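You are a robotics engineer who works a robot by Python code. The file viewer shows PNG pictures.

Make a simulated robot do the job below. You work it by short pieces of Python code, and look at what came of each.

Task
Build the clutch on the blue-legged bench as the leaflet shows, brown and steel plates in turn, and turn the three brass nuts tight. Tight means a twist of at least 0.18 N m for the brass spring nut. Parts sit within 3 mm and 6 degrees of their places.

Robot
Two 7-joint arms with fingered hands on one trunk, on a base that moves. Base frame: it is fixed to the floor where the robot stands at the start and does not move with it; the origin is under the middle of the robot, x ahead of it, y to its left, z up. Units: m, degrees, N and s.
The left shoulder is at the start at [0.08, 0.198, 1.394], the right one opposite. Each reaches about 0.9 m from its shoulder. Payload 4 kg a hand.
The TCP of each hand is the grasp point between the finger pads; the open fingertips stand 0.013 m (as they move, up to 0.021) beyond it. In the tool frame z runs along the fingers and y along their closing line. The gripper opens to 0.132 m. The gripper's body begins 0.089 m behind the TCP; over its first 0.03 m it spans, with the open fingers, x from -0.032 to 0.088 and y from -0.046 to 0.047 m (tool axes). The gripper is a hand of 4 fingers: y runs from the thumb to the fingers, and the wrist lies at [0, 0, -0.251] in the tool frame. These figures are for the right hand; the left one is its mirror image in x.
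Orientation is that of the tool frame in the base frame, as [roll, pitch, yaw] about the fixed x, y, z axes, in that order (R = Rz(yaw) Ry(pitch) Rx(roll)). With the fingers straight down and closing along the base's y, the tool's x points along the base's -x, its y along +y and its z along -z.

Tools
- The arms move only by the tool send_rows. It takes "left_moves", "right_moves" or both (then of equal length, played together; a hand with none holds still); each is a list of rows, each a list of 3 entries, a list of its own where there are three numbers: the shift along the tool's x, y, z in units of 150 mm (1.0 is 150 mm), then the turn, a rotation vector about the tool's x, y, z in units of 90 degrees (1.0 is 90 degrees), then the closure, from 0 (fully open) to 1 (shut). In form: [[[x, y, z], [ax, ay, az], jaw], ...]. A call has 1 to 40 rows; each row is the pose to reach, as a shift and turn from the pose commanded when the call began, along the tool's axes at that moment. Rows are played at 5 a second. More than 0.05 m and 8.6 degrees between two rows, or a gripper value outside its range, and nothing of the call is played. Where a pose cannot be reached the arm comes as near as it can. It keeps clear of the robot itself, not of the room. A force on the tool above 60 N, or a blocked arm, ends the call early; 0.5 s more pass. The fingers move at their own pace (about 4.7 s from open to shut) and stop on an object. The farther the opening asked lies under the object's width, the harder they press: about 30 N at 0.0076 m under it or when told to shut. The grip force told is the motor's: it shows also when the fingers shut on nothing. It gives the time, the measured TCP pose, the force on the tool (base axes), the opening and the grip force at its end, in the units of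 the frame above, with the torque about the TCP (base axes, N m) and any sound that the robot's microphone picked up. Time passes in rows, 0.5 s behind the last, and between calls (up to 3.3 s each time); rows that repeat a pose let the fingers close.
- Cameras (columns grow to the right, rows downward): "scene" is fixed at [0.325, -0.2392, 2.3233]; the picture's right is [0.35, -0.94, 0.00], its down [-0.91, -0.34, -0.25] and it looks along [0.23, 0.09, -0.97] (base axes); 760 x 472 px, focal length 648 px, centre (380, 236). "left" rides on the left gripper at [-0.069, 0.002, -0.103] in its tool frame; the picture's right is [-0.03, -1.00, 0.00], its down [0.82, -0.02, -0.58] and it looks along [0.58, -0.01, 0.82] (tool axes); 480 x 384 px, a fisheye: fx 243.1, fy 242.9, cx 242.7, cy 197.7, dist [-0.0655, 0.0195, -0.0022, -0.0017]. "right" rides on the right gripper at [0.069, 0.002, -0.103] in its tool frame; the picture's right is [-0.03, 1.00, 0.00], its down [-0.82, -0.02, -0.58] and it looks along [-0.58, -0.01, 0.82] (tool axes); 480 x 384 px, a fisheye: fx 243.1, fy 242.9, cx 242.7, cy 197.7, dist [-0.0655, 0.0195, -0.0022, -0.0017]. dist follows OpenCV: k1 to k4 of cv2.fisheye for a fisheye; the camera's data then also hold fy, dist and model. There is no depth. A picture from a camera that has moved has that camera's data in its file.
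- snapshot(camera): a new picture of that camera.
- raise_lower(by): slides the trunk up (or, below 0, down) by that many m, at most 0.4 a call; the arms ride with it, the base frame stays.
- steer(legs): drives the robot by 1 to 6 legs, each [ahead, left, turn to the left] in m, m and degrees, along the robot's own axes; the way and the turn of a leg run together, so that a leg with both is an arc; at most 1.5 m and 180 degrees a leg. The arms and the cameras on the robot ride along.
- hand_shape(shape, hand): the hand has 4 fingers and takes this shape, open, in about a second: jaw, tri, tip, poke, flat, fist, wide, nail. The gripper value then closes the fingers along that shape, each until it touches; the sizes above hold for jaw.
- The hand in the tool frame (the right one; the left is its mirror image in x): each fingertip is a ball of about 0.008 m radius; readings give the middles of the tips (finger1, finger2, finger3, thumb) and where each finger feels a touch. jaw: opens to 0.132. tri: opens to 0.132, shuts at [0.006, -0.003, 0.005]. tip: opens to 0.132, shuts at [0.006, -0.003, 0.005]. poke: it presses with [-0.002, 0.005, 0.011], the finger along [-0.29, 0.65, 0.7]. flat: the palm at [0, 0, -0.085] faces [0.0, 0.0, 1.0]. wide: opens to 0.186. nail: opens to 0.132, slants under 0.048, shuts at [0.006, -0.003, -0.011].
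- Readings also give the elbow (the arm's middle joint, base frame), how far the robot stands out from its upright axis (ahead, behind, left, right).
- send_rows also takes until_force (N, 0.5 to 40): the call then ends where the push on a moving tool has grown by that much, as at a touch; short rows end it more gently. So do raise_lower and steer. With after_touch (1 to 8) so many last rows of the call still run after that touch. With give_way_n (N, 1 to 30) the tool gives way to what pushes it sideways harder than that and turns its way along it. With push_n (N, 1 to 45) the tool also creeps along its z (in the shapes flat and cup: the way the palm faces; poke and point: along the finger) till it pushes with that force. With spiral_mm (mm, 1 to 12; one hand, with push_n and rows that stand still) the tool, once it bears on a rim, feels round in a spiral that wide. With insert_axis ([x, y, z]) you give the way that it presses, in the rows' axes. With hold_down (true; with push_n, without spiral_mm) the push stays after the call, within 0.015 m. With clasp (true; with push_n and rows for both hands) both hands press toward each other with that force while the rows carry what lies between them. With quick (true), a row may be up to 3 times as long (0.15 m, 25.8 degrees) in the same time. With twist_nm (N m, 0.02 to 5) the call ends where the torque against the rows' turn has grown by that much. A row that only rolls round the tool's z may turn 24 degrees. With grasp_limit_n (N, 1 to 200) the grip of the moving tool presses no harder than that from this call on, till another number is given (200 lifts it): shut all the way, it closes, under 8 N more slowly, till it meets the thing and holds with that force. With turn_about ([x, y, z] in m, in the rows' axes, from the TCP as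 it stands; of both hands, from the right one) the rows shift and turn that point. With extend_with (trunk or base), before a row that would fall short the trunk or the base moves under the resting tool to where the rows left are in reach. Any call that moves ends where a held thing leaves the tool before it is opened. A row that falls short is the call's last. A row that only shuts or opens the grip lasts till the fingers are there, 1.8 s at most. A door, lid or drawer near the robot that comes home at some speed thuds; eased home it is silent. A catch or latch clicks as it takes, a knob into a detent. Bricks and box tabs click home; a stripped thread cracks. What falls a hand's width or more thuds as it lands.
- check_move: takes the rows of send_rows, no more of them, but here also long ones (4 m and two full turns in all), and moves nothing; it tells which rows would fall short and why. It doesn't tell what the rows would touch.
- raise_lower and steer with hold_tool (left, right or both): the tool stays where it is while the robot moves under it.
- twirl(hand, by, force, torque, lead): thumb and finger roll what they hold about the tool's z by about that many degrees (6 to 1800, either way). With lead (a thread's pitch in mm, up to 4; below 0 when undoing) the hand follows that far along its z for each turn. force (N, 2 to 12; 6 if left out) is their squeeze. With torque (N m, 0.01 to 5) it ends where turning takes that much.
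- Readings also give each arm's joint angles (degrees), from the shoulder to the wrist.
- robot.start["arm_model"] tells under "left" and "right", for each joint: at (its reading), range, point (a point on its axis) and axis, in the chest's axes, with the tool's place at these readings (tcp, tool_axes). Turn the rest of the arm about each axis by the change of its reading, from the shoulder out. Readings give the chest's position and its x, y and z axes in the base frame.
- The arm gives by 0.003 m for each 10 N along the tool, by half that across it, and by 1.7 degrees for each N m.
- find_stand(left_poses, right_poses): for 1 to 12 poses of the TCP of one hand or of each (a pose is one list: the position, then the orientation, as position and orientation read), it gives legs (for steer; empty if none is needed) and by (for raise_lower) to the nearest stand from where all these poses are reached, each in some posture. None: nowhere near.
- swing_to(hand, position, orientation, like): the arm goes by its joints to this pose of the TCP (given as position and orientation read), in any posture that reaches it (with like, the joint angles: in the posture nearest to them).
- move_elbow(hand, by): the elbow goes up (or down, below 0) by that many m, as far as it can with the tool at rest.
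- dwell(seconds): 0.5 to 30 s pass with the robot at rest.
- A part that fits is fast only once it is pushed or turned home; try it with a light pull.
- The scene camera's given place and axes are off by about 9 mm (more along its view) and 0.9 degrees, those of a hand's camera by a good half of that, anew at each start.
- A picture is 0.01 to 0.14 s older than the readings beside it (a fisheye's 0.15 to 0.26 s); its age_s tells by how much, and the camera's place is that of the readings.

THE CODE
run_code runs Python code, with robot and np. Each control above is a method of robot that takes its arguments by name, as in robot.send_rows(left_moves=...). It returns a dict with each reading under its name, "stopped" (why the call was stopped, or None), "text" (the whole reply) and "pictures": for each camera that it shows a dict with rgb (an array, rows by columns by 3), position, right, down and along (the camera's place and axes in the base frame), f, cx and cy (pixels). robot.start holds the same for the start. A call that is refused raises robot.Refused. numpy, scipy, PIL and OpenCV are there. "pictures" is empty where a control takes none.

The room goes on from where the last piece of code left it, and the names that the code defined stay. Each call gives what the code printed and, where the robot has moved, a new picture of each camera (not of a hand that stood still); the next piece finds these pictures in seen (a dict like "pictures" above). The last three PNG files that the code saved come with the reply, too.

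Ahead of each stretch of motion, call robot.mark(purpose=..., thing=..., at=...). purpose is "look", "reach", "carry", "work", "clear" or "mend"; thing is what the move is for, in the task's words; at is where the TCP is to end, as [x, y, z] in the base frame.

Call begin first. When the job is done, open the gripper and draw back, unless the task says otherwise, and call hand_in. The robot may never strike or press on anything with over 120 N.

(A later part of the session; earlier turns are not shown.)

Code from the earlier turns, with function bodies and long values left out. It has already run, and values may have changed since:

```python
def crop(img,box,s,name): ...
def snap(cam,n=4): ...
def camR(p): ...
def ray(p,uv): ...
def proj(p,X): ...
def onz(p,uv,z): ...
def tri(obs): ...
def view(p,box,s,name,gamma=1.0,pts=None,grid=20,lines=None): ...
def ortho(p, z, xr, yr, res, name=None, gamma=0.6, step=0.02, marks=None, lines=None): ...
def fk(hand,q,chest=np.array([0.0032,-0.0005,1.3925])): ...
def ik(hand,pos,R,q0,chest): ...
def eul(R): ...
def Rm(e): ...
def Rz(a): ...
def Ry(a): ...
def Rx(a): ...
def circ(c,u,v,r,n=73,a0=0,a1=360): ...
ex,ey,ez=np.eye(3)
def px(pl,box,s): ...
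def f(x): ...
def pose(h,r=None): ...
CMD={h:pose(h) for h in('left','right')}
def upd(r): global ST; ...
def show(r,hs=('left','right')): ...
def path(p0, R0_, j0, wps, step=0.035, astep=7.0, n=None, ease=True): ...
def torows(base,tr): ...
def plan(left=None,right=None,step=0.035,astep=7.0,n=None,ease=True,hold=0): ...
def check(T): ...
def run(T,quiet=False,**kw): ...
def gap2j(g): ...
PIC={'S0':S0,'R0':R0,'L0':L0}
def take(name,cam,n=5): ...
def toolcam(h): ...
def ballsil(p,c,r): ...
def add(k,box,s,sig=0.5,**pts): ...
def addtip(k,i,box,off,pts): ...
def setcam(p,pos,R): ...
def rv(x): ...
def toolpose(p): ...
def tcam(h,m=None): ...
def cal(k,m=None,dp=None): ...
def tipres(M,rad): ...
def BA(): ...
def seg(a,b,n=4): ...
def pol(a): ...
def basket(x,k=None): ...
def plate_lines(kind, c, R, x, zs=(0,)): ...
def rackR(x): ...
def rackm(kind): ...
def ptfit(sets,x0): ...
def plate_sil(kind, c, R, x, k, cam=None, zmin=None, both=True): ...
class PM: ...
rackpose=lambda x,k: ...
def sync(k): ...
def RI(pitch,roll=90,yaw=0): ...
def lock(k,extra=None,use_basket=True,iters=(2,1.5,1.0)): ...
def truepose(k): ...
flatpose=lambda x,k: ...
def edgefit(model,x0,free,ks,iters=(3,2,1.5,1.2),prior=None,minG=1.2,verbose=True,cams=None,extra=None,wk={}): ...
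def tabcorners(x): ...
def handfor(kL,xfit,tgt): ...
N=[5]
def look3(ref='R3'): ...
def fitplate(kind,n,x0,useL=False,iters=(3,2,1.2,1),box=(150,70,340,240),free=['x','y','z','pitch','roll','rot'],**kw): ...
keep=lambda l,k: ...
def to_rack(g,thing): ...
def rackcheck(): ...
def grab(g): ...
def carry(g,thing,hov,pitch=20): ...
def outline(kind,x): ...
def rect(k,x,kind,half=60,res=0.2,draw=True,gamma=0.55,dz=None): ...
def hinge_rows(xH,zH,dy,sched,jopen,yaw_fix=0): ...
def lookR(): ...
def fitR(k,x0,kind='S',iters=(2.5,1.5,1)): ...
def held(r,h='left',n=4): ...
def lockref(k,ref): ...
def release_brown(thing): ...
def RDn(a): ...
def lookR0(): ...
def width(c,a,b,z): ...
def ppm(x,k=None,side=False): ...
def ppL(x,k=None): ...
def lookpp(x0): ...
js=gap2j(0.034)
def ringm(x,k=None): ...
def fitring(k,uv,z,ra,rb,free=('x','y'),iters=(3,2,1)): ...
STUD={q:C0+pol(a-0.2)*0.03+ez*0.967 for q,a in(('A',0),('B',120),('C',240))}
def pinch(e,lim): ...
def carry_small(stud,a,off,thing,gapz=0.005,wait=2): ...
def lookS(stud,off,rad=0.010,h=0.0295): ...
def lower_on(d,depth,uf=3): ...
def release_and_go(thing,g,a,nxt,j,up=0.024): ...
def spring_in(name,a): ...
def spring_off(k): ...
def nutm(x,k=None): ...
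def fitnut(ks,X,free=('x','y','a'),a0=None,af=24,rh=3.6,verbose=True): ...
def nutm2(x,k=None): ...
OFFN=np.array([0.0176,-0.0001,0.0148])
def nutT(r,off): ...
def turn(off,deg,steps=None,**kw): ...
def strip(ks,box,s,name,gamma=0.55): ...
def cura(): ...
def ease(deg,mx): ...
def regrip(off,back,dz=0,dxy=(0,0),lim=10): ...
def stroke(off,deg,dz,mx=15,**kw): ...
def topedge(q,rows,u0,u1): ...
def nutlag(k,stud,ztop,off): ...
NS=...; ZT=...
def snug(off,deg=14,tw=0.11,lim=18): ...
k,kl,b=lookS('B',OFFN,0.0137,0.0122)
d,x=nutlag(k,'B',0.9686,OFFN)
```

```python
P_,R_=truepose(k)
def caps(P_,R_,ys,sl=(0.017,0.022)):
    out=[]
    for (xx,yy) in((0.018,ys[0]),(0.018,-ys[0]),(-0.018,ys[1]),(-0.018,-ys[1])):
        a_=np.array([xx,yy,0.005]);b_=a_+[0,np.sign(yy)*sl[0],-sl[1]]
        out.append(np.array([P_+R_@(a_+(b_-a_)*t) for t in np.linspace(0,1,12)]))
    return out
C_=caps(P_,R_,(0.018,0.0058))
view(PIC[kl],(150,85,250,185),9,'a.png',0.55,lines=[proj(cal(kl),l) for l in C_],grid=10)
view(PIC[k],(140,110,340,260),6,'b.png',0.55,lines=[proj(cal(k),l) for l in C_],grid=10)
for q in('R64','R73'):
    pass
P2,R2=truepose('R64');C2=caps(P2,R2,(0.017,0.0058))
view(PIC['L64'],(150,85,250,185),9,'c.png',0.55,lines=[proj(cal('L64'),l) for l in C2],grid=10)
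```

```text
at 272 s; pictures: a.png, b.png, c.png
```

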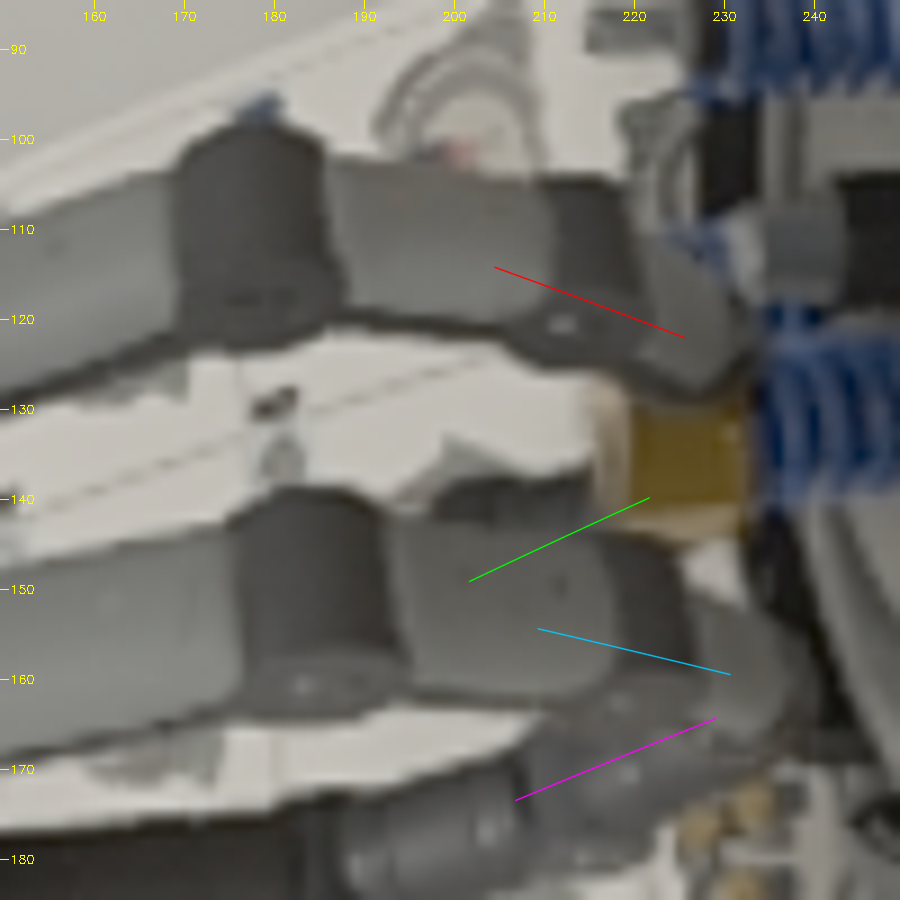

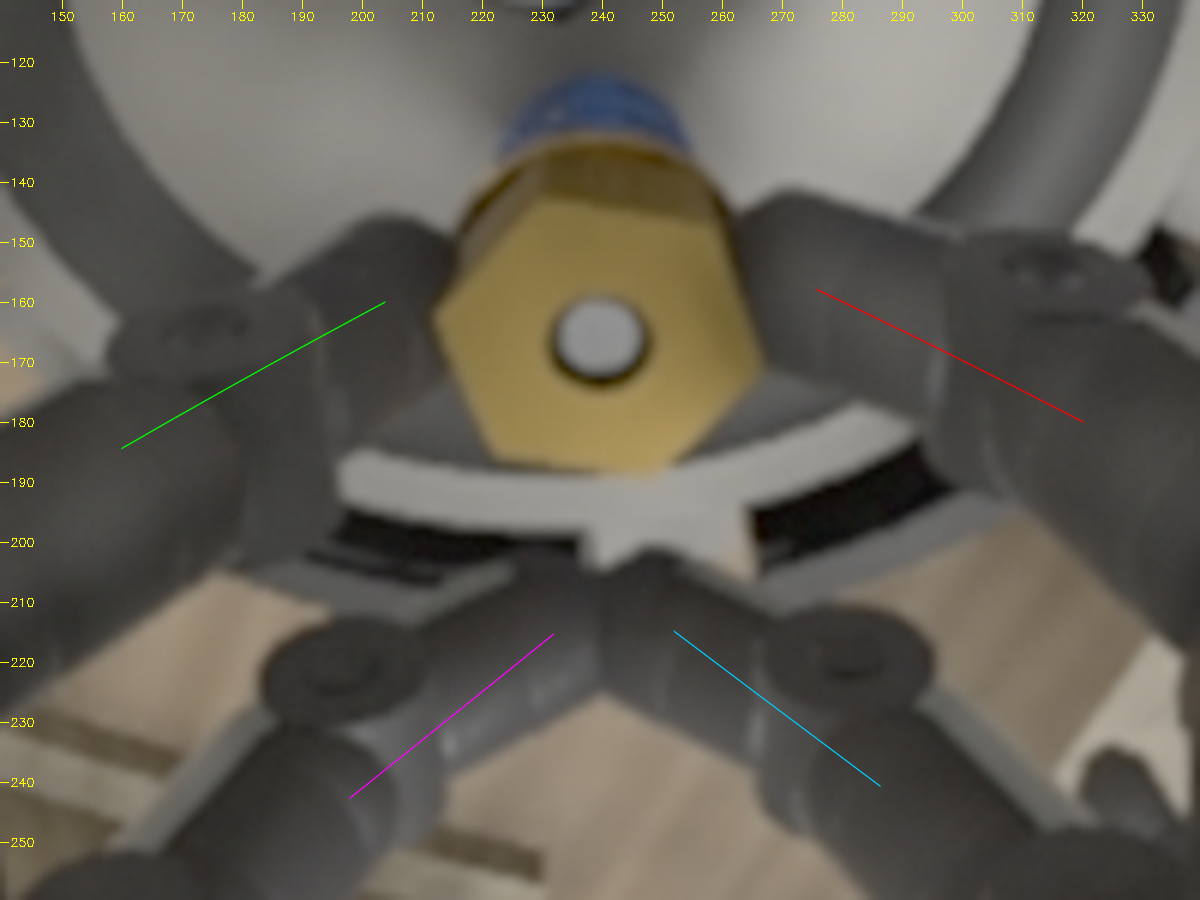

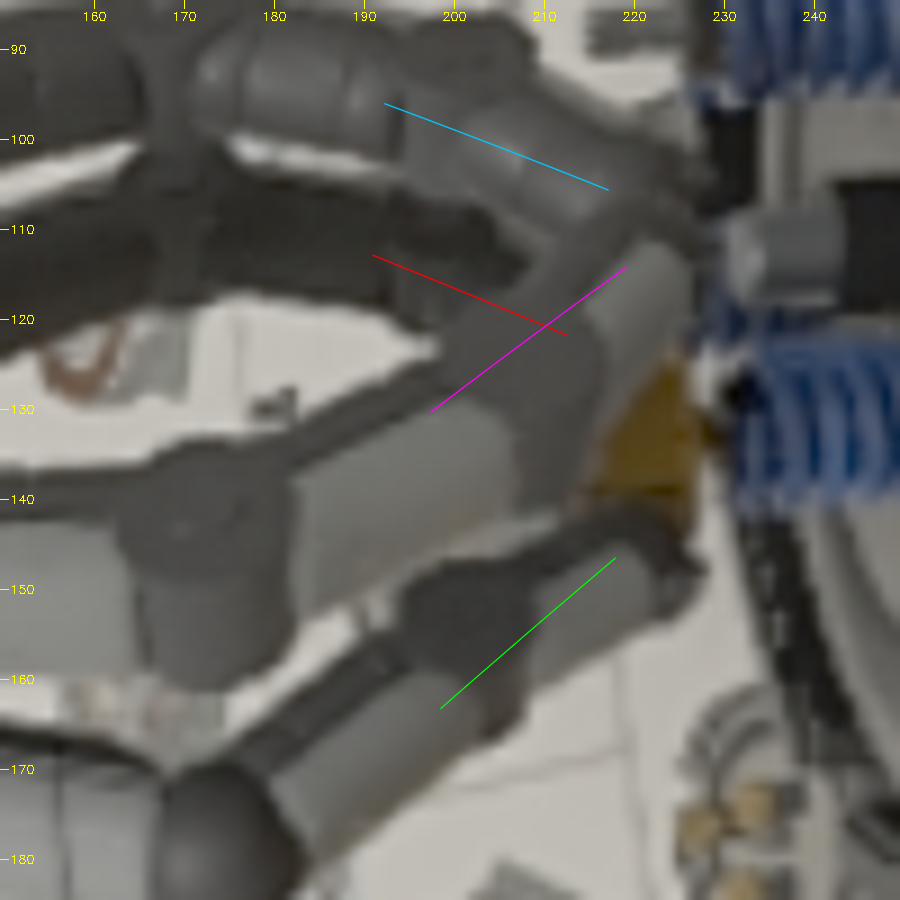

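```python
def dcyl(P,c,r,zt,corner=None):
    v=P[:,:2]-c[:2];h=np.linalg.norm(v,axis=1)-r
    if corner is not None:
        th=np.radians((np.degrees(np.arctan2(v[:,1],v[:,0]))-corner)%60-30);rr=np.linalg.norm(v,axis=1)
        h=np.hypot(np.maximum(rr*np.cos(th)-0.01175,0),np.maximum(abs(rr*np.sin(th))-0.0068,0))
    return np.hypot(np.maximum(h,0),np.maximum(P[:,2]-zt,0))
def clear(stud,idle,gap,zb,nuts):
    c=STUD[stud];u=pol(idle);w=pol(idle+90);P=[]
    for xx in(0,0.036):
        for s in(1,-1):
            a_=np.array([c[0],c[1],zb])+u*xx+w*s*(gap/2+0.008);b_=a_+w*s*0.0145+ez*0.0145;e_=b_+w*s*0.015+ez*0.028
            P+=[a_+(b_-a_)*t for t in np.linspace(0,1,10)]+[b_+(e_-b_)*t for t in np.linspace(0,1,5)]
    P=np.array(P);o=[]
    for s in STUD:
        if s==stud: continue
        o+=[dcyl(P,STUD[s],0.0035,0.967).min(),dcyl(P,STUD[s],0.0098,0.955).min()]
        if s in nuts: o+=[dcyl(P,STUD[s],0.0136,0.9687,nuts[s]).min(),dcyl(P,STUD[s],0.014,0.957).min()]
    return (min(o)-0.0083)*1000
for stud,nuts,out in(('C',{'B':9.2},240),('A',{'B':9.2},0),('C',{'B':9.2,'A':None},240),('A',{'B':9.2,'C':None},0)):
    print(stud,nuts)
    ang=np.array([-100,-95,-90,-85,-80,-75,-60,0,60,75,80,85,90,95,100,105]);print('            ',ang)
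    for gap in(0.034,0.031):
        for zb in(0.971,0.9685,0.966,0.964):
            print(gap,zb,np.round([clear(stud,out+t,gap,zb,nuts) for t in ang],1))
```

```text
C {'B': 9.2}
             [-100  -95  -90  -85  -80  -75  -60    0   60   75   80   85   90   95  100  105]
0.034 0.971 [-4.2 -1.6  1.1  4.   6.6  5.6  3.9 23.5 11.1 13.6 14.2 11.9  8.5  5.4  2.6  0.3]
0.034 0.9685 [-6.  -3.4 -0.6  2.3  5.   3.9  2.1 23.4  9.4 12.1 13.4 10.5  7.   3.8  0.9 -1.5]
0.034 0.966 [-7.7 -5.1 -2.4  0.6  3.4  2.2  0.4 23.4  7.6 10.7 12.7  9.1  5.5  2.1 -0.8 -3.2]
0.034 0.964 [-8.2 -6.4 -3.7 -0.7  2.2  0.9 -1.  23.4  6.2  9.5 11.8  8.   4.3  0.9 -2.1 -4.5]
0.031 0.971 [-3.2 -0.6  2.1  4.9  7.5  6.6  4.9 23.5 12.2 14.5 14.7 12.5  9.5  6.4  3.7  1.4]
0.031 0.9685 [-4.8 -2.3  0.4  3.3  5.9  4.9  3.2 23.4 10.4 13.  13.9 11.3  7.9  4.8  2.  -0.3]
0.031 0.966 [-6.5 -4.  -1.3  1.6  4.4  3.3  1.4 23.4  8.6 11.5 13.1  9.9  6.4  3.1  0.2 -2.1]
0.031 0.964 [-8.1 -5.5 -2.7  0.3  3.1  1.9  0.1 23.4  7.2 10.4 12.5  8.8  5.2  1.8 -1.2 -3.6]
A {'B': 9.2}
             [-100  -95  -90  -85  -80  -75  -60    0   60   75   80   85   90   95  100  105]
0.034 0.971 [ 2.9  5.7  8.8 12.2 14.6 13.5 11.1 23.5  3.9  4.7  6.1  4.2  0.9 -2.1 -5.1 -6. ]
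0.034 0.9685 [ 1.1  4.   7.2 10.7 13.9 12.   9.4 23.3  2.1  3.1  4.8  2.7 -0.6 -3.7 -6.6 -8.3]
0.034 0.966 [-0.6  2.4  5.8  9.4 12.6 10.5  7.6 23.2  0.4  1.6  3.6  1.3 -2.1 -5.3 -7.8 -8.3]
0.034 0.964 [-1.9  1.2  4.6  8.3 11.6  9.4  6.2 23.2 -1.   0.5  2.7  0.1 -3.3 -6.4 -8.3 -8.3]
0.031 0.971 [ 3.9  6.7  9.8 12.8 15.  14.4 12.2 23.6  4.9  5.6  6.9  5.1  1.9 -1.1 -4.  -6. ]
0.031 0.9685 [ 2.2  5.   8.2 11.6 14.4 12.9 10.4 23.4  3.2  4.   5.6  3.6  0.4 -2.7 -5.7 -8.3]
0.031 0.966 [ 0.4  3.4  6.6 10.2 13.3 11.4  8.6 23.3  1.4  2.5  4.3  2.2 -1.2 -4.3 -7.4 -8.3]
0.031 0.964 [-1.   2.1  5.5  9.1 12.3 10.2  7.2 23.2  0.1  1.3  3.3  1.  -2.4 -5.6 -8.2 -8.3]
C {'B': 9.2, 'A': None}
             [-100  -95  -90  -85  -80  -75  -60    0   60   75   80   85   90   95  100  105]
0.034 0.971 [-4.2 -1.6  1.1  4.   6.6  5.6  3.9 23.1  2.8  4.6  6.   2.8 -0.3 -3.1 -5.7 -6. ]
0.034 0.9685 [-6.  -3.4 -0.6  2.3  5.   3.9  2.1 23.   1.   3.1  4.6  1.3 -1.9 -4.7 -7.  -8.3]
0.034 0.966 [-7.7 -5.1 -2.4  0.6  3.4  2.2  0.4 23.  -0.8  1.5  3.3 -0.2 -3.4 -6.4 -8.3 -8.3]
0.034 0.964 [-8.2 -6.4 -3.7 -0.7  2.2  0.9 -1.  23.  -2.1  0.3  2.2 -1.4 -4.8 -7.9 -8.3 -8.3]
0.031 0.971 [-3.2 -0.6  2.1  4.9  7.5  6.6  4.9 23.2  3.8  5.6  6.9  3.7  0.7 -2.1 -4.7 -6. ]
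0.031 0.9685 [-4.8 -2.3  0.4  3.3  5.9  4.9  3.2 23.1  2.1  4.   5.4  2.2 -1.  -3.9 -6.5 -8.3]
0.031 0.966 [-6.5 -4.  -1.3  1.6  4.4  3.3  1.4 23.   0.4  2.4  4.   0.7 -2.6 -5.5 -7.8 -8.3]
0.031 0.964 [-8.1 -5.5 -2.7  0.3  3.1  1.9  0.1 23.  -1.1  1.3  3.  -0.5 -3.8 -6.5 -8.3 -8.3]
A {'B': 9.2, 'C': None}
             [-100  -95  -90  -85  -80  -75  -60    0   60   75   80   85   90   95  100  105]
0.034 0.971 [-5.5 -2.9 -0.1  3.   5.9  4.5  2.8 23.3  3.9  4.7  6.1  4.2  0.9 -2.1 -5.1 -6. ]
0.034 0.9685 [-6.9 -4.6 -1.7  1.5  4.5  3.   1.  23.2  2.1  3.1  4.8  2.7 -0.6 -3.7 -6.6 -8.3]
0.034 0.966 [-8.3 -6.1 -3.2  0.1  3.1  1.4 -0.8 23.2  0.4  1.6  3.6  1.3 -2.1 -5.3 -7.8 -8.3]
0.034 0.964 [-8.3 -7.6 -4.5 -1.1  2.   0.2 -2.1 23.2 -1.   0.5  2.7  0.1 -3.3 -6.4 -8.3 -8.3]
0.031 0.971 [-4.5 -1.9  0.9  4.   6.8  5.5  3.8 23.3  4.9  5.6  6.9  5.1  1.9 -1.1 -4.  -6. ]
0.031 0.9685 [-6.3 -3.6 -0.7  2.4  5.3  3.9  2.1 23.2  3.2  4.   5.6  3.6  0.4 -2.7 -5.7 -8.3]
0.031 0.966 [-7.8 -5.3 -2.3  0.9  3.9  2.3  0.4 23.2  1.4  2.5  4.3  2.2 -1.2 -4.3 -7.4 -8.3]
0.031 0.964 [-8.3 -6.4 -3.6 -0.2  2.8  1.1 -1.1 23.2  0.1  1.3  3.3  1.  -2.4 -5.6 -8.2 -8.3]
at 272 s; pictures: none, as the robot has not moved
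```

```python
PO2=np.array([-0.018,0,0.0048])
sync(k);p_,R_=CMD['right'];a0=cura()
aN=176.0;Xn=np.array([0.7808,-0.2746,0.8722])
g=np.array([Xn[0],Xn[1],0.8695])-RDn(aN)@PO2
j3=gap2j(0.032)
pl,Rl=CMD['left'];pl2=pl-Rl[:,2]*0.07
W=[([p_[0],p_[1],0.997],R_,j3,0.012),([(p_[0]+g[0])/2,(p_[1]+g[1])/2-0.01,0.997],RDn(a0+(aN-a0)*0.6),js),(g+[0,0.005,0.045],RDn(aN),js),(g+[0,0,0.024],RDn(aN),js,0.02)]
T=plan(right=W,left=[(pl2,Rl,0.0)],step=0.03,astep=7.5)
print(check(T))
robot.mark(purpose='clear',thing='first brass nut',at=[p_[0],p_[1],0.997])
r=run({'right':[(p_,R_,j3)]},quiet=True);print(r['right_finger_gap'],r.get('right_touch'),r['right_ft_torque'])
robot.mark(purpose='reach',thing='second brass nut',at=g.tolist())
r=run(T)
k=lookR0()
x=fitnut([k],Xn,a0=-4,af=23.5,rh=4.1)
P_,R_=truepose(k);Xn=np.array([x['x'],x['y'],x['z']])/1000
print('nut top in tool',R_.T@(Xn-P_)*1000)
view(PIC[k],(170,120,310,260),7,'a.png',0.6,lines=[proj(cal(k),l) for l in nutm(x)],grid=10)
```

```text
every row is in reach
left fingertips at the last pose, as now bent (base frame): [[0.546, 0.006, 1.069], [0.563, 0.038, 1.069], [0.528, 0.057, 0.927], [0.51, 0.025, 0.926]]
right fingertips at the last pose, as now bent (base frame): [[0.814, -0.293, 0.895], [0.779, -0.278, 0.894], [0.78, -0.268, 0.894], [0.816, -0.259, 0.895]]
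None
0.0333 None [0.03, -0.02, 0.04]
t 277.4 stopped: None
  left [0.5333 0.0342 0.9995] [105.9, -0.1, 61.1] F [0.0, 0.2, -0.4] T [0.0, -0.01, 0.01] gap 0.1303 grip 0.1
  right [ 0.7957 -0.2771  0.8993] [-179.9, -0.3, -4.2] F [-0.7, -0.9, -0.7] T [0.0, 0.02, -0.01] gap 0.0351 grip 0.1
   left joints allow a turn about the tool's z of : [50.0, -330.0]
   right joints allow a turn about the tool's z of : [300.0, -50.0]
  meas-cmd left [ 0.7604 -0.2895  1.5338] [-0.04  0.09 -0.03] 
  meas-cmd right [-3.0562 -1.2444  1.    ] [ 0.08 -0.31 -0.2 ] 
R76 tool [ 0.7964 -0.2765  0.8994] [-179.8064   -0.2998   -4.1483]
{'x': 778.99, 'y': -274.49, 'z': 872.2, 'a': -4.83, 'af': 23.5, 'rh': 4.1} 56.2
nut top in tool [-17.6916  -0.5995  27.1339]
at 277 s; pictures: scene, right, left, a.png
```

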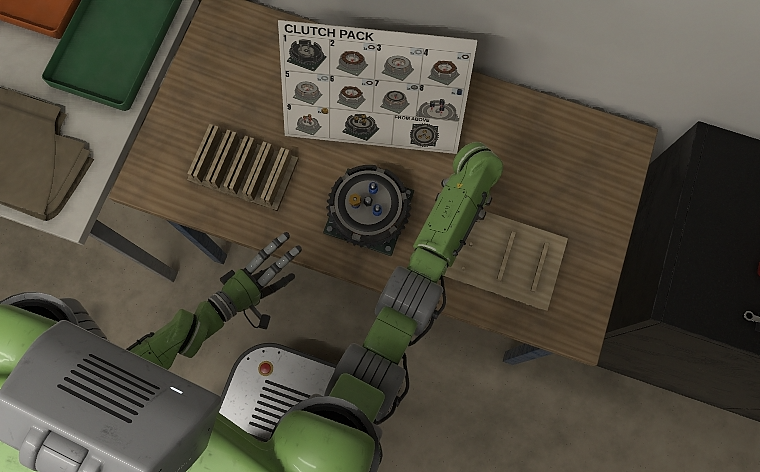

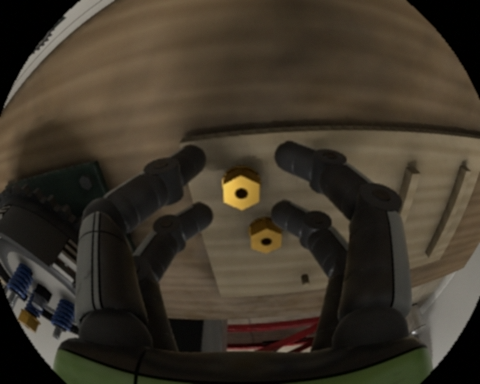

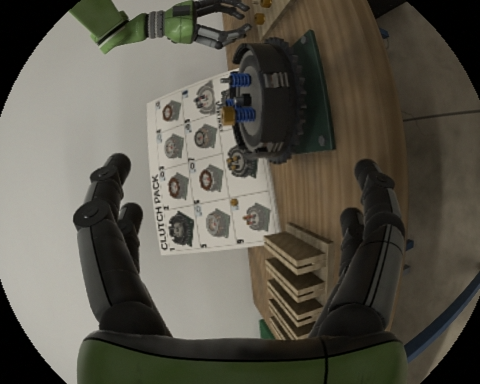

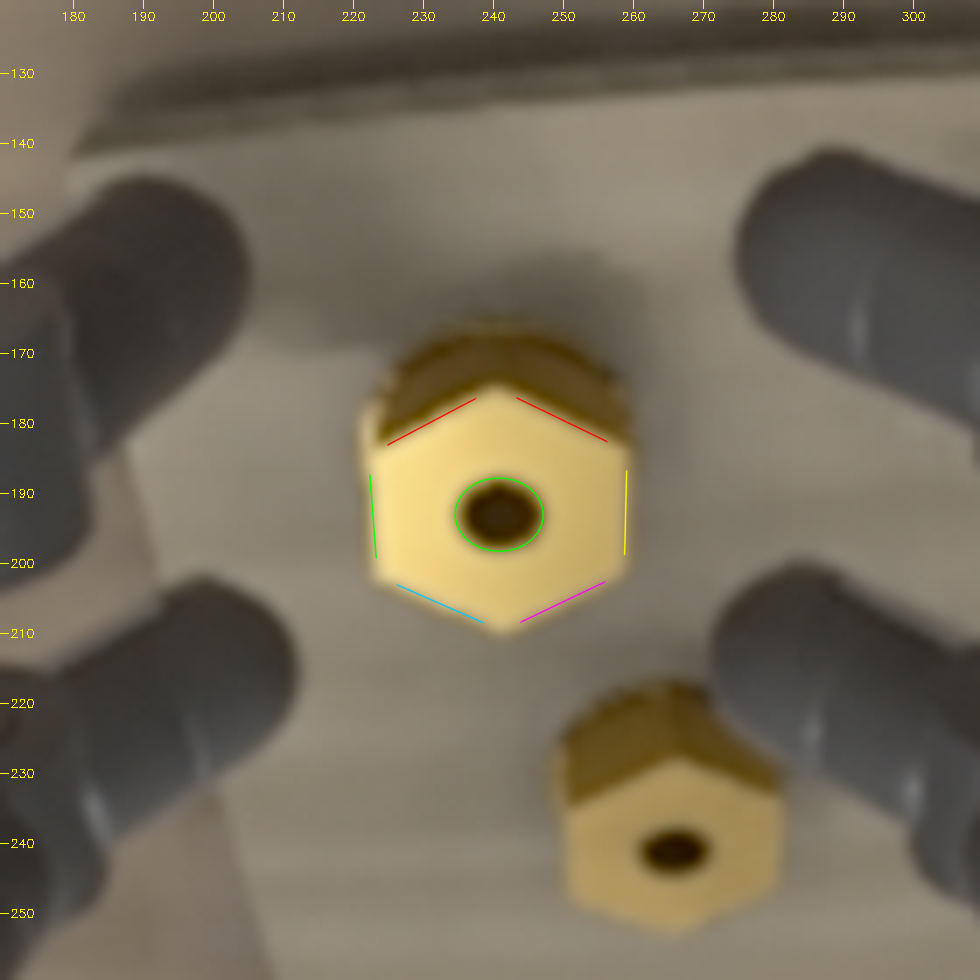

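```python
p_,R_=CMD['right'];g1=p_+[0.0,0.0003,-0.024]
r=run({'right':[(g1+[0,0,z],R_,js) for z in(0.018,0.011,0.005,0.0015,0)]},until_force=4)
k=lookR0()
x=fitnut([k],Xn,a0=-4.5,af=23.5,rh=4.1)
P_,R_=truepose(k);Xn=np.array([x['x'],x['y'],x['z']])/1000
print('nut top in tool',R_.T@(Xn-P_)*1000, r['right_fingertips'])
x2=edgefit(nutm,x,['x','y','z','a'],[k],iters=(1.5,1));print(R_.T@(np.array([x2['x'],x2['y'],x2['z']])-P_*1000))
view(PIC[k],(170,130,310,270),7,'a.png',0.6,lines=[proj(cal(k),l) for l in nutm(x)],grid=10)
```

```text
t 279.5 stopped: None
  right [ 0.797  -0.2754  0.8766] [-179.9, -0.3, -4.2] F [-0.5, 0.0, -0.4] T [0.04, -0.03, 0.01] gap 0.0351 grip 0.1
   right joints allow a turn about the tool's z of : [290.0, -50.0]
  meas-cmd right [-1.7562  0.1556  2.3   ] [ 0.08 -0.31 -0.2 ] 
R77 tool [ 0.7973 -0.2754  0.8765] [-179.846    -0.3109   -4.1814]
{'x': 778.11, 'y': -273.93, 'z': 872.2, 'a': -5.58, 'af': 23.5, 'rh': 4.1} 52.1
nut top in tool [-19.2738  -0.07     4.1621] [[0.0174, 0.0249, 0.0054], [-0.018, 0.024, 0.004], [-0.0175, -0.0255, 0.0054], [0.018, -0.0251, 0.0053]]
{'x': 780.05, 'y': -274.17, 'z': 874.56, 'a': -3.92} med 0.13 n 90 / 90
[-17.3097   0.012    1.8092]
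at 280 s; pictures: scene, right, a.png
```

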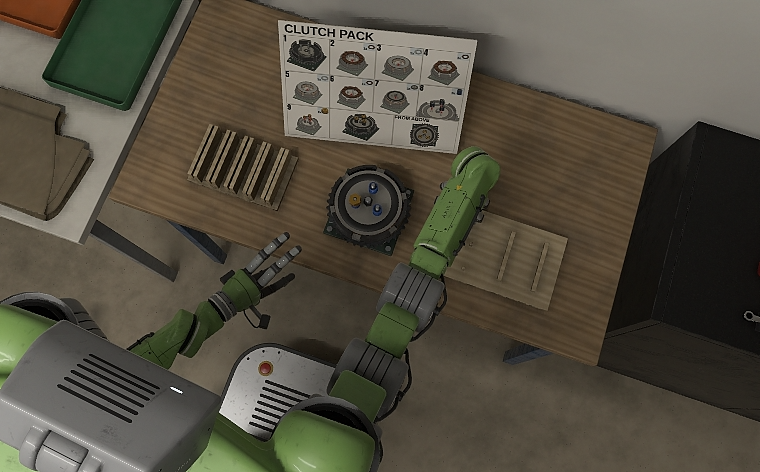

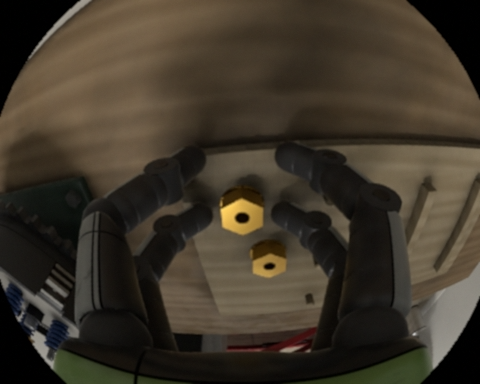

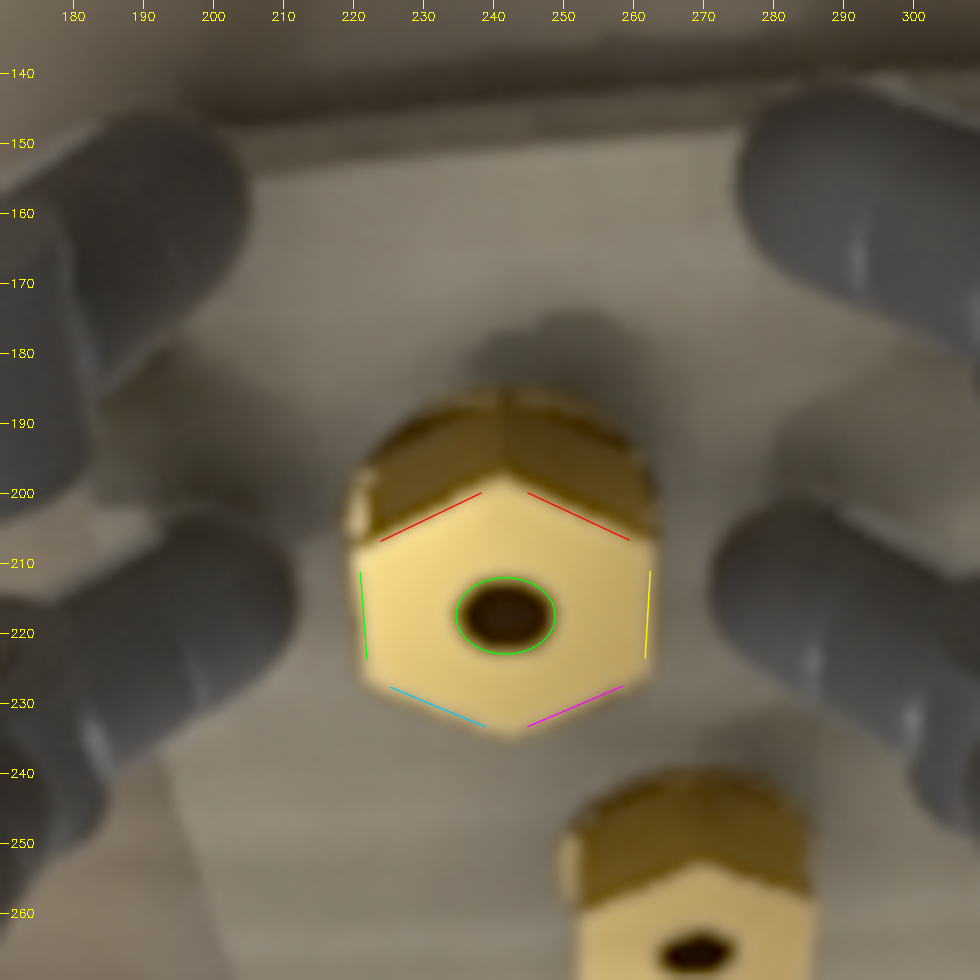

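```python
p_,R_=CMD['right'];p1=p_-[0,0,0.0011]
r=run({'right':[(p1,R_,js),(p1,R_,1.0),(p1,R_,1.0)]},grasp_limit_n=10)
k=lookR0();P_,R_=truepose(k)
x=fitnut([k],Xn,a0=-4.5,af=23.5,rh=4.1)
x2=edgefit(nutm,x,['x','y','z','a'],[k],iters=(1.5,1))
for q in(x,x2): print(R_.T@(np.array([q['x'],q['y'],q['z']])-P_*1000))
print(r['right_fingertips'])
view(PIC[k],(170,130,310,270),7,'a.png',0.6,lines=[proj(cal(k),l) for l in nutm(x2)],grid=10)
```

```text
t 285.1 stopped: None
  right [ 0.7977 -0.2759  0.8739] [-179.9, -0.3, -4.2] F [-0.2, 1.2, 1.1] T [-0.01, 0.02, -0.01] gap 0.0068 grip 3.8
   left_mean force : [-0.15, -0.11, -0.27]
   right_mean force : [0.35, 0.37, 0.93]
   right_touch : [None, [-0.0183, 0.0125, 0.006], [-0.0192, -0.0113, 0.0049], None]
   right joints allow a turn about the tool's z of : [290.0, -50.0]
  meas-cmd right [-1.0562 -0.3444  0.7   ] [ 0.08 -0.31 -0.2 ] 
R78 tool [ 0.7972 -0.275   0.8748] [-179.815    -0.2601   -4.1683]
{'x': 779.21, 'y': -274.24, 'z': 872.2, 'a': -4.25, 'af': 23.5, 'rh': 4.1} 55.9
{'x': 780.78, 'y': -274.38, 'z': 874.13, 'a': -4.42} med 0.13 n 90 / 90
[-17.9738   0.5105   2.5642]
[-16.3844   0.5319   0.6405]
[[0.0186, 0.0062, 0.0044], [-0.0174, 0.0174, 0.0048], [-0.0176, -0.0174, 0.0048], [0.0178, -0.0071, 0.0041]]
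at 286 s; pictures: scene, right, a.png
```

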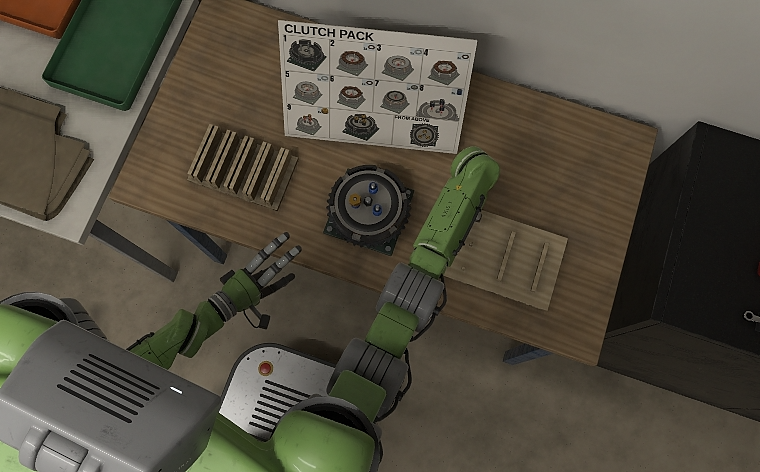

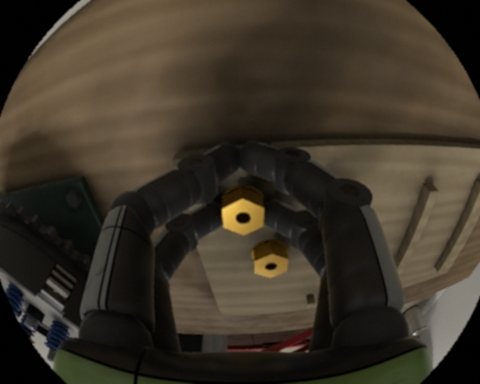

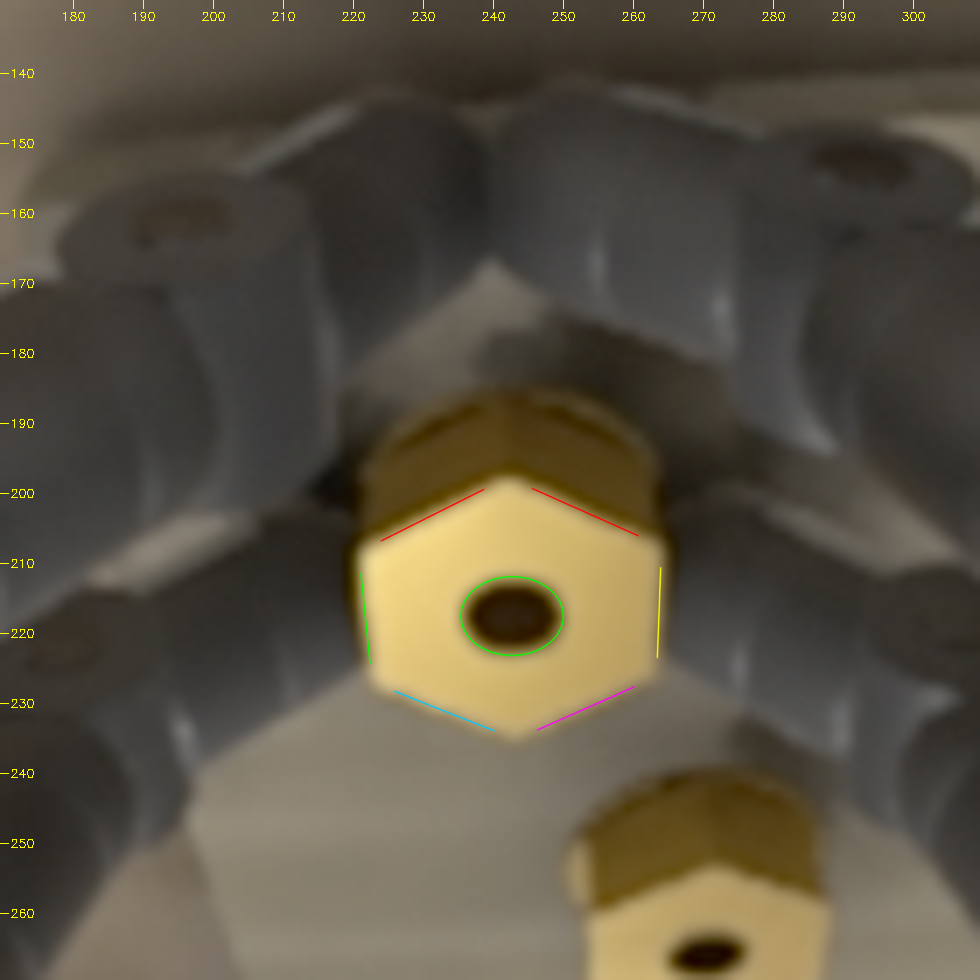

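```python
OFF2=np.array([-0.0175,0.0005,0.0145])
aS=156
pt=STUD['C']+[0,0,0.005]-RDn(aS)@OFF2
robot.mark(purpose='carry',thing='second brass nut',at=pt.tolist())
p_,R_=CMD['right']
r=run({'right':[(p_+[0,0,z],R_,1.0) for z in(0.002,0.007,0.015)]},grasp_limit_n=20)
k0=k;k=lookR0();P_,R_=truepose(k)
X0=P_+R_@[-0.0164,0.0005,0.0007]
x=fitnut([k],X0,a0=-4.5,af=23.5,rh=4.1)
x2=edgefit(nutm,x,['x','y','z','a'],[k],iters=(1.5,1))
for q in(x,x2): print(R_.T@(np.array([q['x'],q['y'],q['z']])-P_*1000))
print(r['right_fingertips'])
strip([k0,k],(200,170,285,250),8,'a.png')
```

```text
t 287.0 stopped: None
  right [ 0.7981 -0.2745  0.8894] [-179.7, -0.3, -4.2] F [0.6, -0.4, -0.7] T [-0.03, -0.01, -0.06] gap 0.0071 grip 2.6
   right_touch : [None, [-0.0185, 0.0123, 0.005], [-0.0176, -0.0099, 0.0058], None]
   right joints allow a turn about the tool's z of : [300.0, -50.0]
  meas-cmd right [-0.6562  1.0556  1.2   ] [ 0.28 -0.32 -0.2 ] 
R79 tool [ 0.7978 -0.2747  0.8895] [-179.7594   -0.3077   -4.1879]
{'x': 781.59, 'y': -274.18, 'z': 888.68, 'a': -4.15, 'af': 23.5, 'rh': 4.1} 56.5
{'x': 781.53, 'y': -274.18, 'z': 888.59, 'a': -4.0} med 0.13 n 90 / 90
[-16.2155   0.6839   0.7002]
[-16.2796   0.6843   0.7895]
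[[0.0186, 0.0062, 0.0044], [-0.0174, 0.0174, 0.0048], [-0.0176, -0.0174, 0.0048], [0.0178, -0.0071, 0.0041]]
at 288 s; pictures: scene, right, a.png
```

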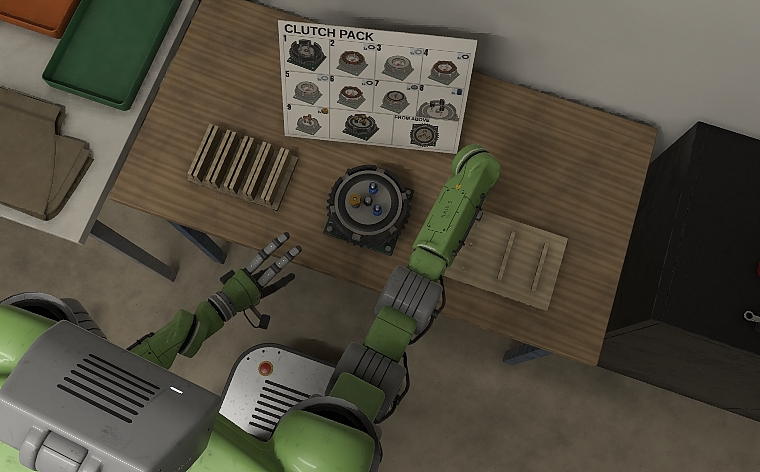

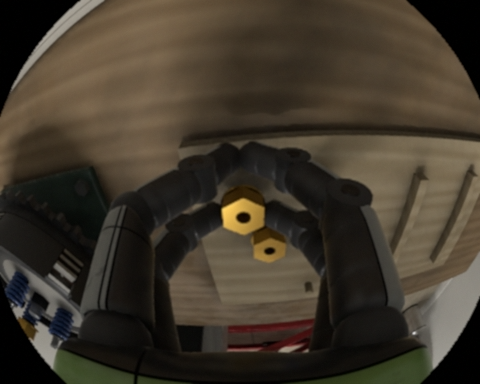

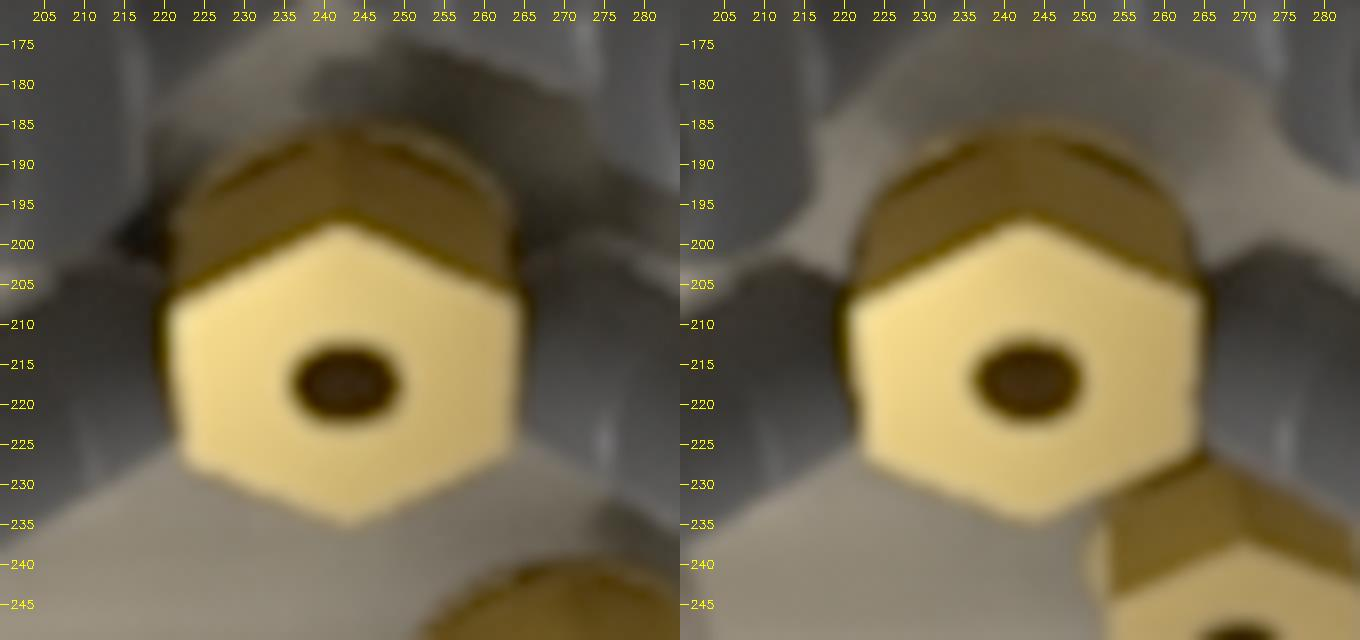

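```python
OFF2=np.array([-0.0172,0.0006,0.0150]);Rt=RDn(aS)
pt=STUD['C']+[0,0,0.005]-Rt@OFF2
p_,R_=CMD['right'];a0=cura()
T=plan(right=[(p_+[0,0.002,0.03],RDn(a0+(aS-a0)*0.08),1,0.015),([(p_[0]+pt[0])/2+0.005,(p_[1]+pt[1])/2-0.01,pt[2]+0.010],RDn(a0+(aS-a0)*0.62),1),(pt+[0,-0.01,0.010],Rt,1),(pt,Rt,1,0.012)],step=0.028)
r=run(T)
def lookN(stud,off):
    k=lookR();kl='L%d'%N[0];take(kl,'left',8);lock(kl);P_,R_=truepose(k);b=P_+R_@off;print('bottom-stud',(b-STUD[stud])*1000)
    L=[circ(STUD[stud],ex,ey,0.003),circ(b,ex,ey,0.0138),circ(b+ez*0.013,ex,ey,0.0136)]
    u=proj(cal(k),b)[0].astype(int)
    view(PIC[k],(u[0]-50,u[1]-55,u[0]+50,u[1]+45),8,'a.png',0.55,lines=[proj(cal(k),l) for l in L],grid=10)
    u=proj(cal(kl),STUD[stud])[0].astype(int)
    view(PIC[kl],(u[0]-35,u[1]-25,u[0]+35,u[1]+45),12,'b.png',0.6,lines=[proj(cal(kl),l) for l in L],grid=10)
    return k,kl,b
k,kl,b=lookN('C',OFF2);P_,R_=truepose(k)
x=fitnut([k],P_+R_@[-0.0164,0.0005,0.0007],a0=aS,af=23.5,rh=4.1,verbose=False)
x2=edgefit(nutm,x,['x','y','z','a'],[k],iters=(1.5,1));print(R_.T@(np.array([x2['x'],x2['y'],x2['z']])-P_*1000))
```

```text
t 292.6 stopped: None
  right [ 0.726  -0.1082  0.9885] [-179.9, -0.1, -24.4] F [-0.2, 0.4, -0.9] T [0.01, 0.0, -0.02] gap 0.0069 grip 2.9
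   right_touch : [None, [-0.0176, 0.0115, 0.0052], [-0.0182, -0.0113, 0.0051], None]
   right joints allow a turn about the tool's z of : [290.0, -70.0]
  meas-cmd right [-0.5664  1.476   1.5   ] [ 0.05 -0.13 -0.4 ] 
lock R80 [ 0.39 -0.54 -1.1  -0.05 -0.04  0.01]
tool [ 0.7262 -0.109   0.9879] [-179.9086   -0.1223  -24.3012]
lock L80 [ 0.15  0.56 -0.29 -0.01  0.06  0.06]
bottom-stud [-0.3376  0.8107  5.8228]
{'x': 711.52, 'y': -103.16, 'z': 987.74, 'a': 156.06} med 0.25 n 88 / 90
[-15.7199   0.7398   0.0809]
at 295 s; pictures: scene, right, a.png, b.png
```

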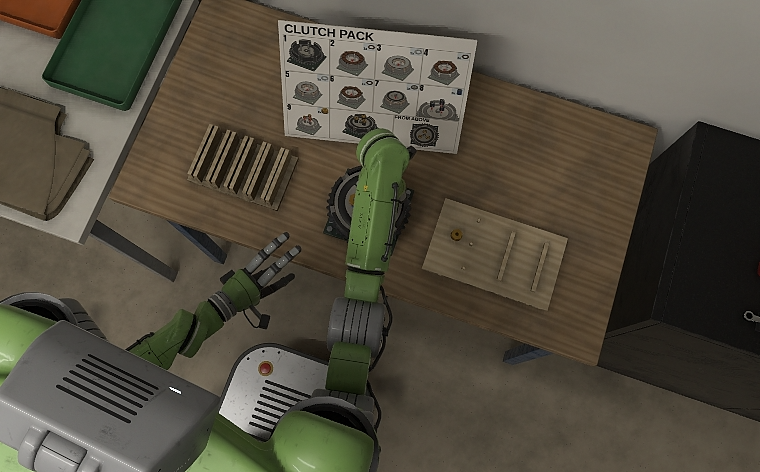

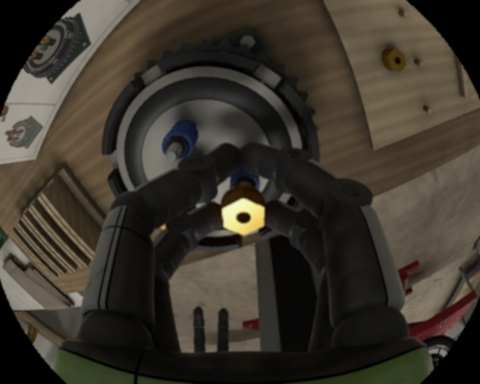

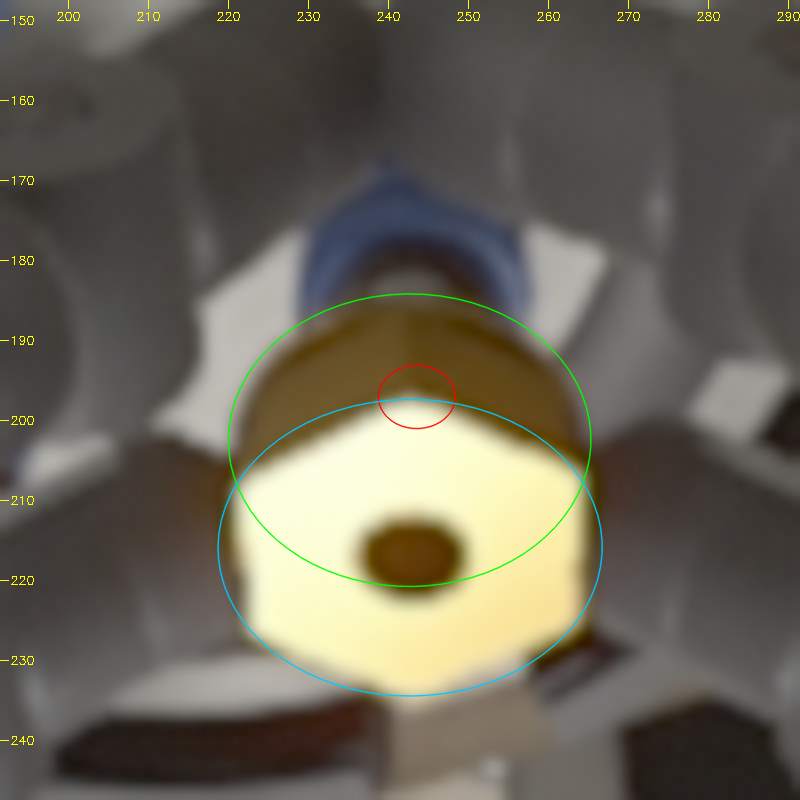

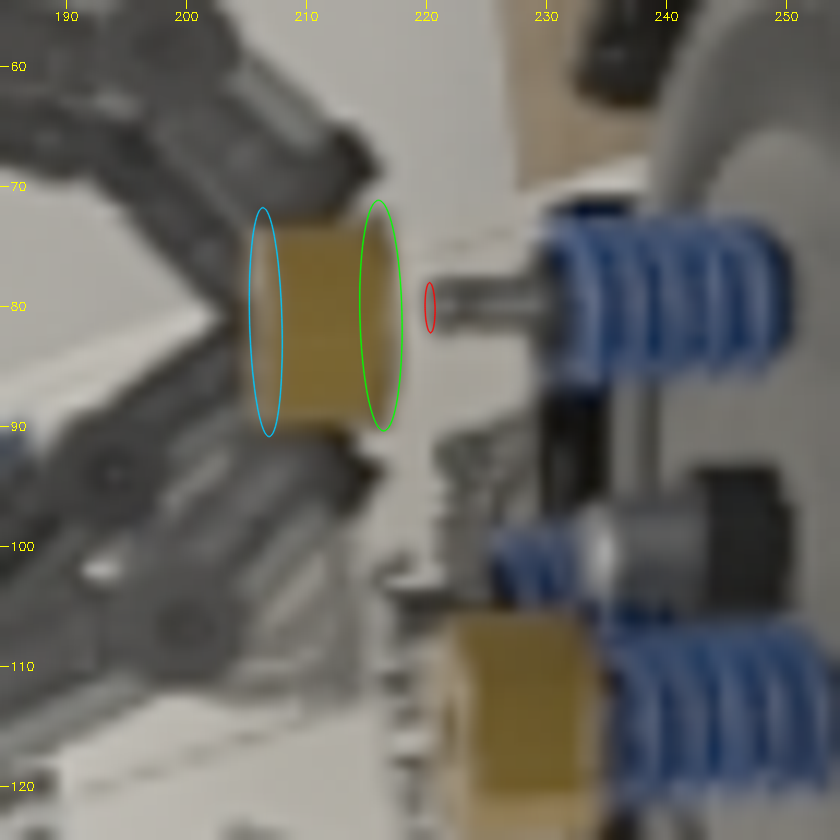

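```python
p_,R_=CMD['right'];p1=p_+[0.0001,-0.0008,0]
r=run({'right':[(p1-[0,0,z],R_,1) for z in (0.001,0.003,0.005,0.007,0.009,0.0105,0.0118,0.0128)]},until_force=3)
k,kl,b=lookN('C',OFF2);P_,R_=truepose(k)
x=fitnut([k],P_+R_@[-0.0164,0.0005,0.0007],a0=aS,af=23.5,rh=4.1,verbose=False)
x2=edgefit(nutm,x,['x','y','z','a'],[k],iters=(1.5,1));print(R_.T@(np.array([x2['x'],x2['y'],x2['z']])-P_*1000))
```

```text
t 300.0 stopped: stopped in row 8 (right hand): the force on the tool changed by as much as was asked; the commanded pose now lies on the row's line, as far along as the tool got
  right [ 0.7258 -0.1106  0.9751] [-179.9, -0.1, -24.3] F [-0.4, 0.0, 0.6] T [-0.01, 0.04, -0.01] gap 0.0069 grip 3.1
   right_touch : [None, [-0.0178, 0.0115, 0.0056], [-0.0184, -0.0111, 0.0049], None]
   right joints allow a turn about the tool's z of : [290.0, -70.0]
   stopped in row 8 (right hand) : the force on the tool changed by as much as was asked; the commanded pose now lies on the row's line, as far along as the tool got
  meas-cmd right [0. 0. 0.] [0. 0. 0.] 
lock R81 [ 0.28 -0.31 -0.48 -0.02  0.02 -0.02]
tool [ 0.7263 -0.1099  0.9755] [-179.9095   -0.0596  -24.2732]
lock L81 [ 0.26  0.46 -0.27 -0.01  0.08  0.09]
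bottom-stud [-0.2332 -0.0956 -6.5325]
{'x': 711.29, 'y': -103.67, 'z': 975.3, 'a': 155.17} med 0.24 n 90 / 90
[-16.2086   0.5112   0.1713]
at 303 s; pictures: scene, right, a.png, b.png
```

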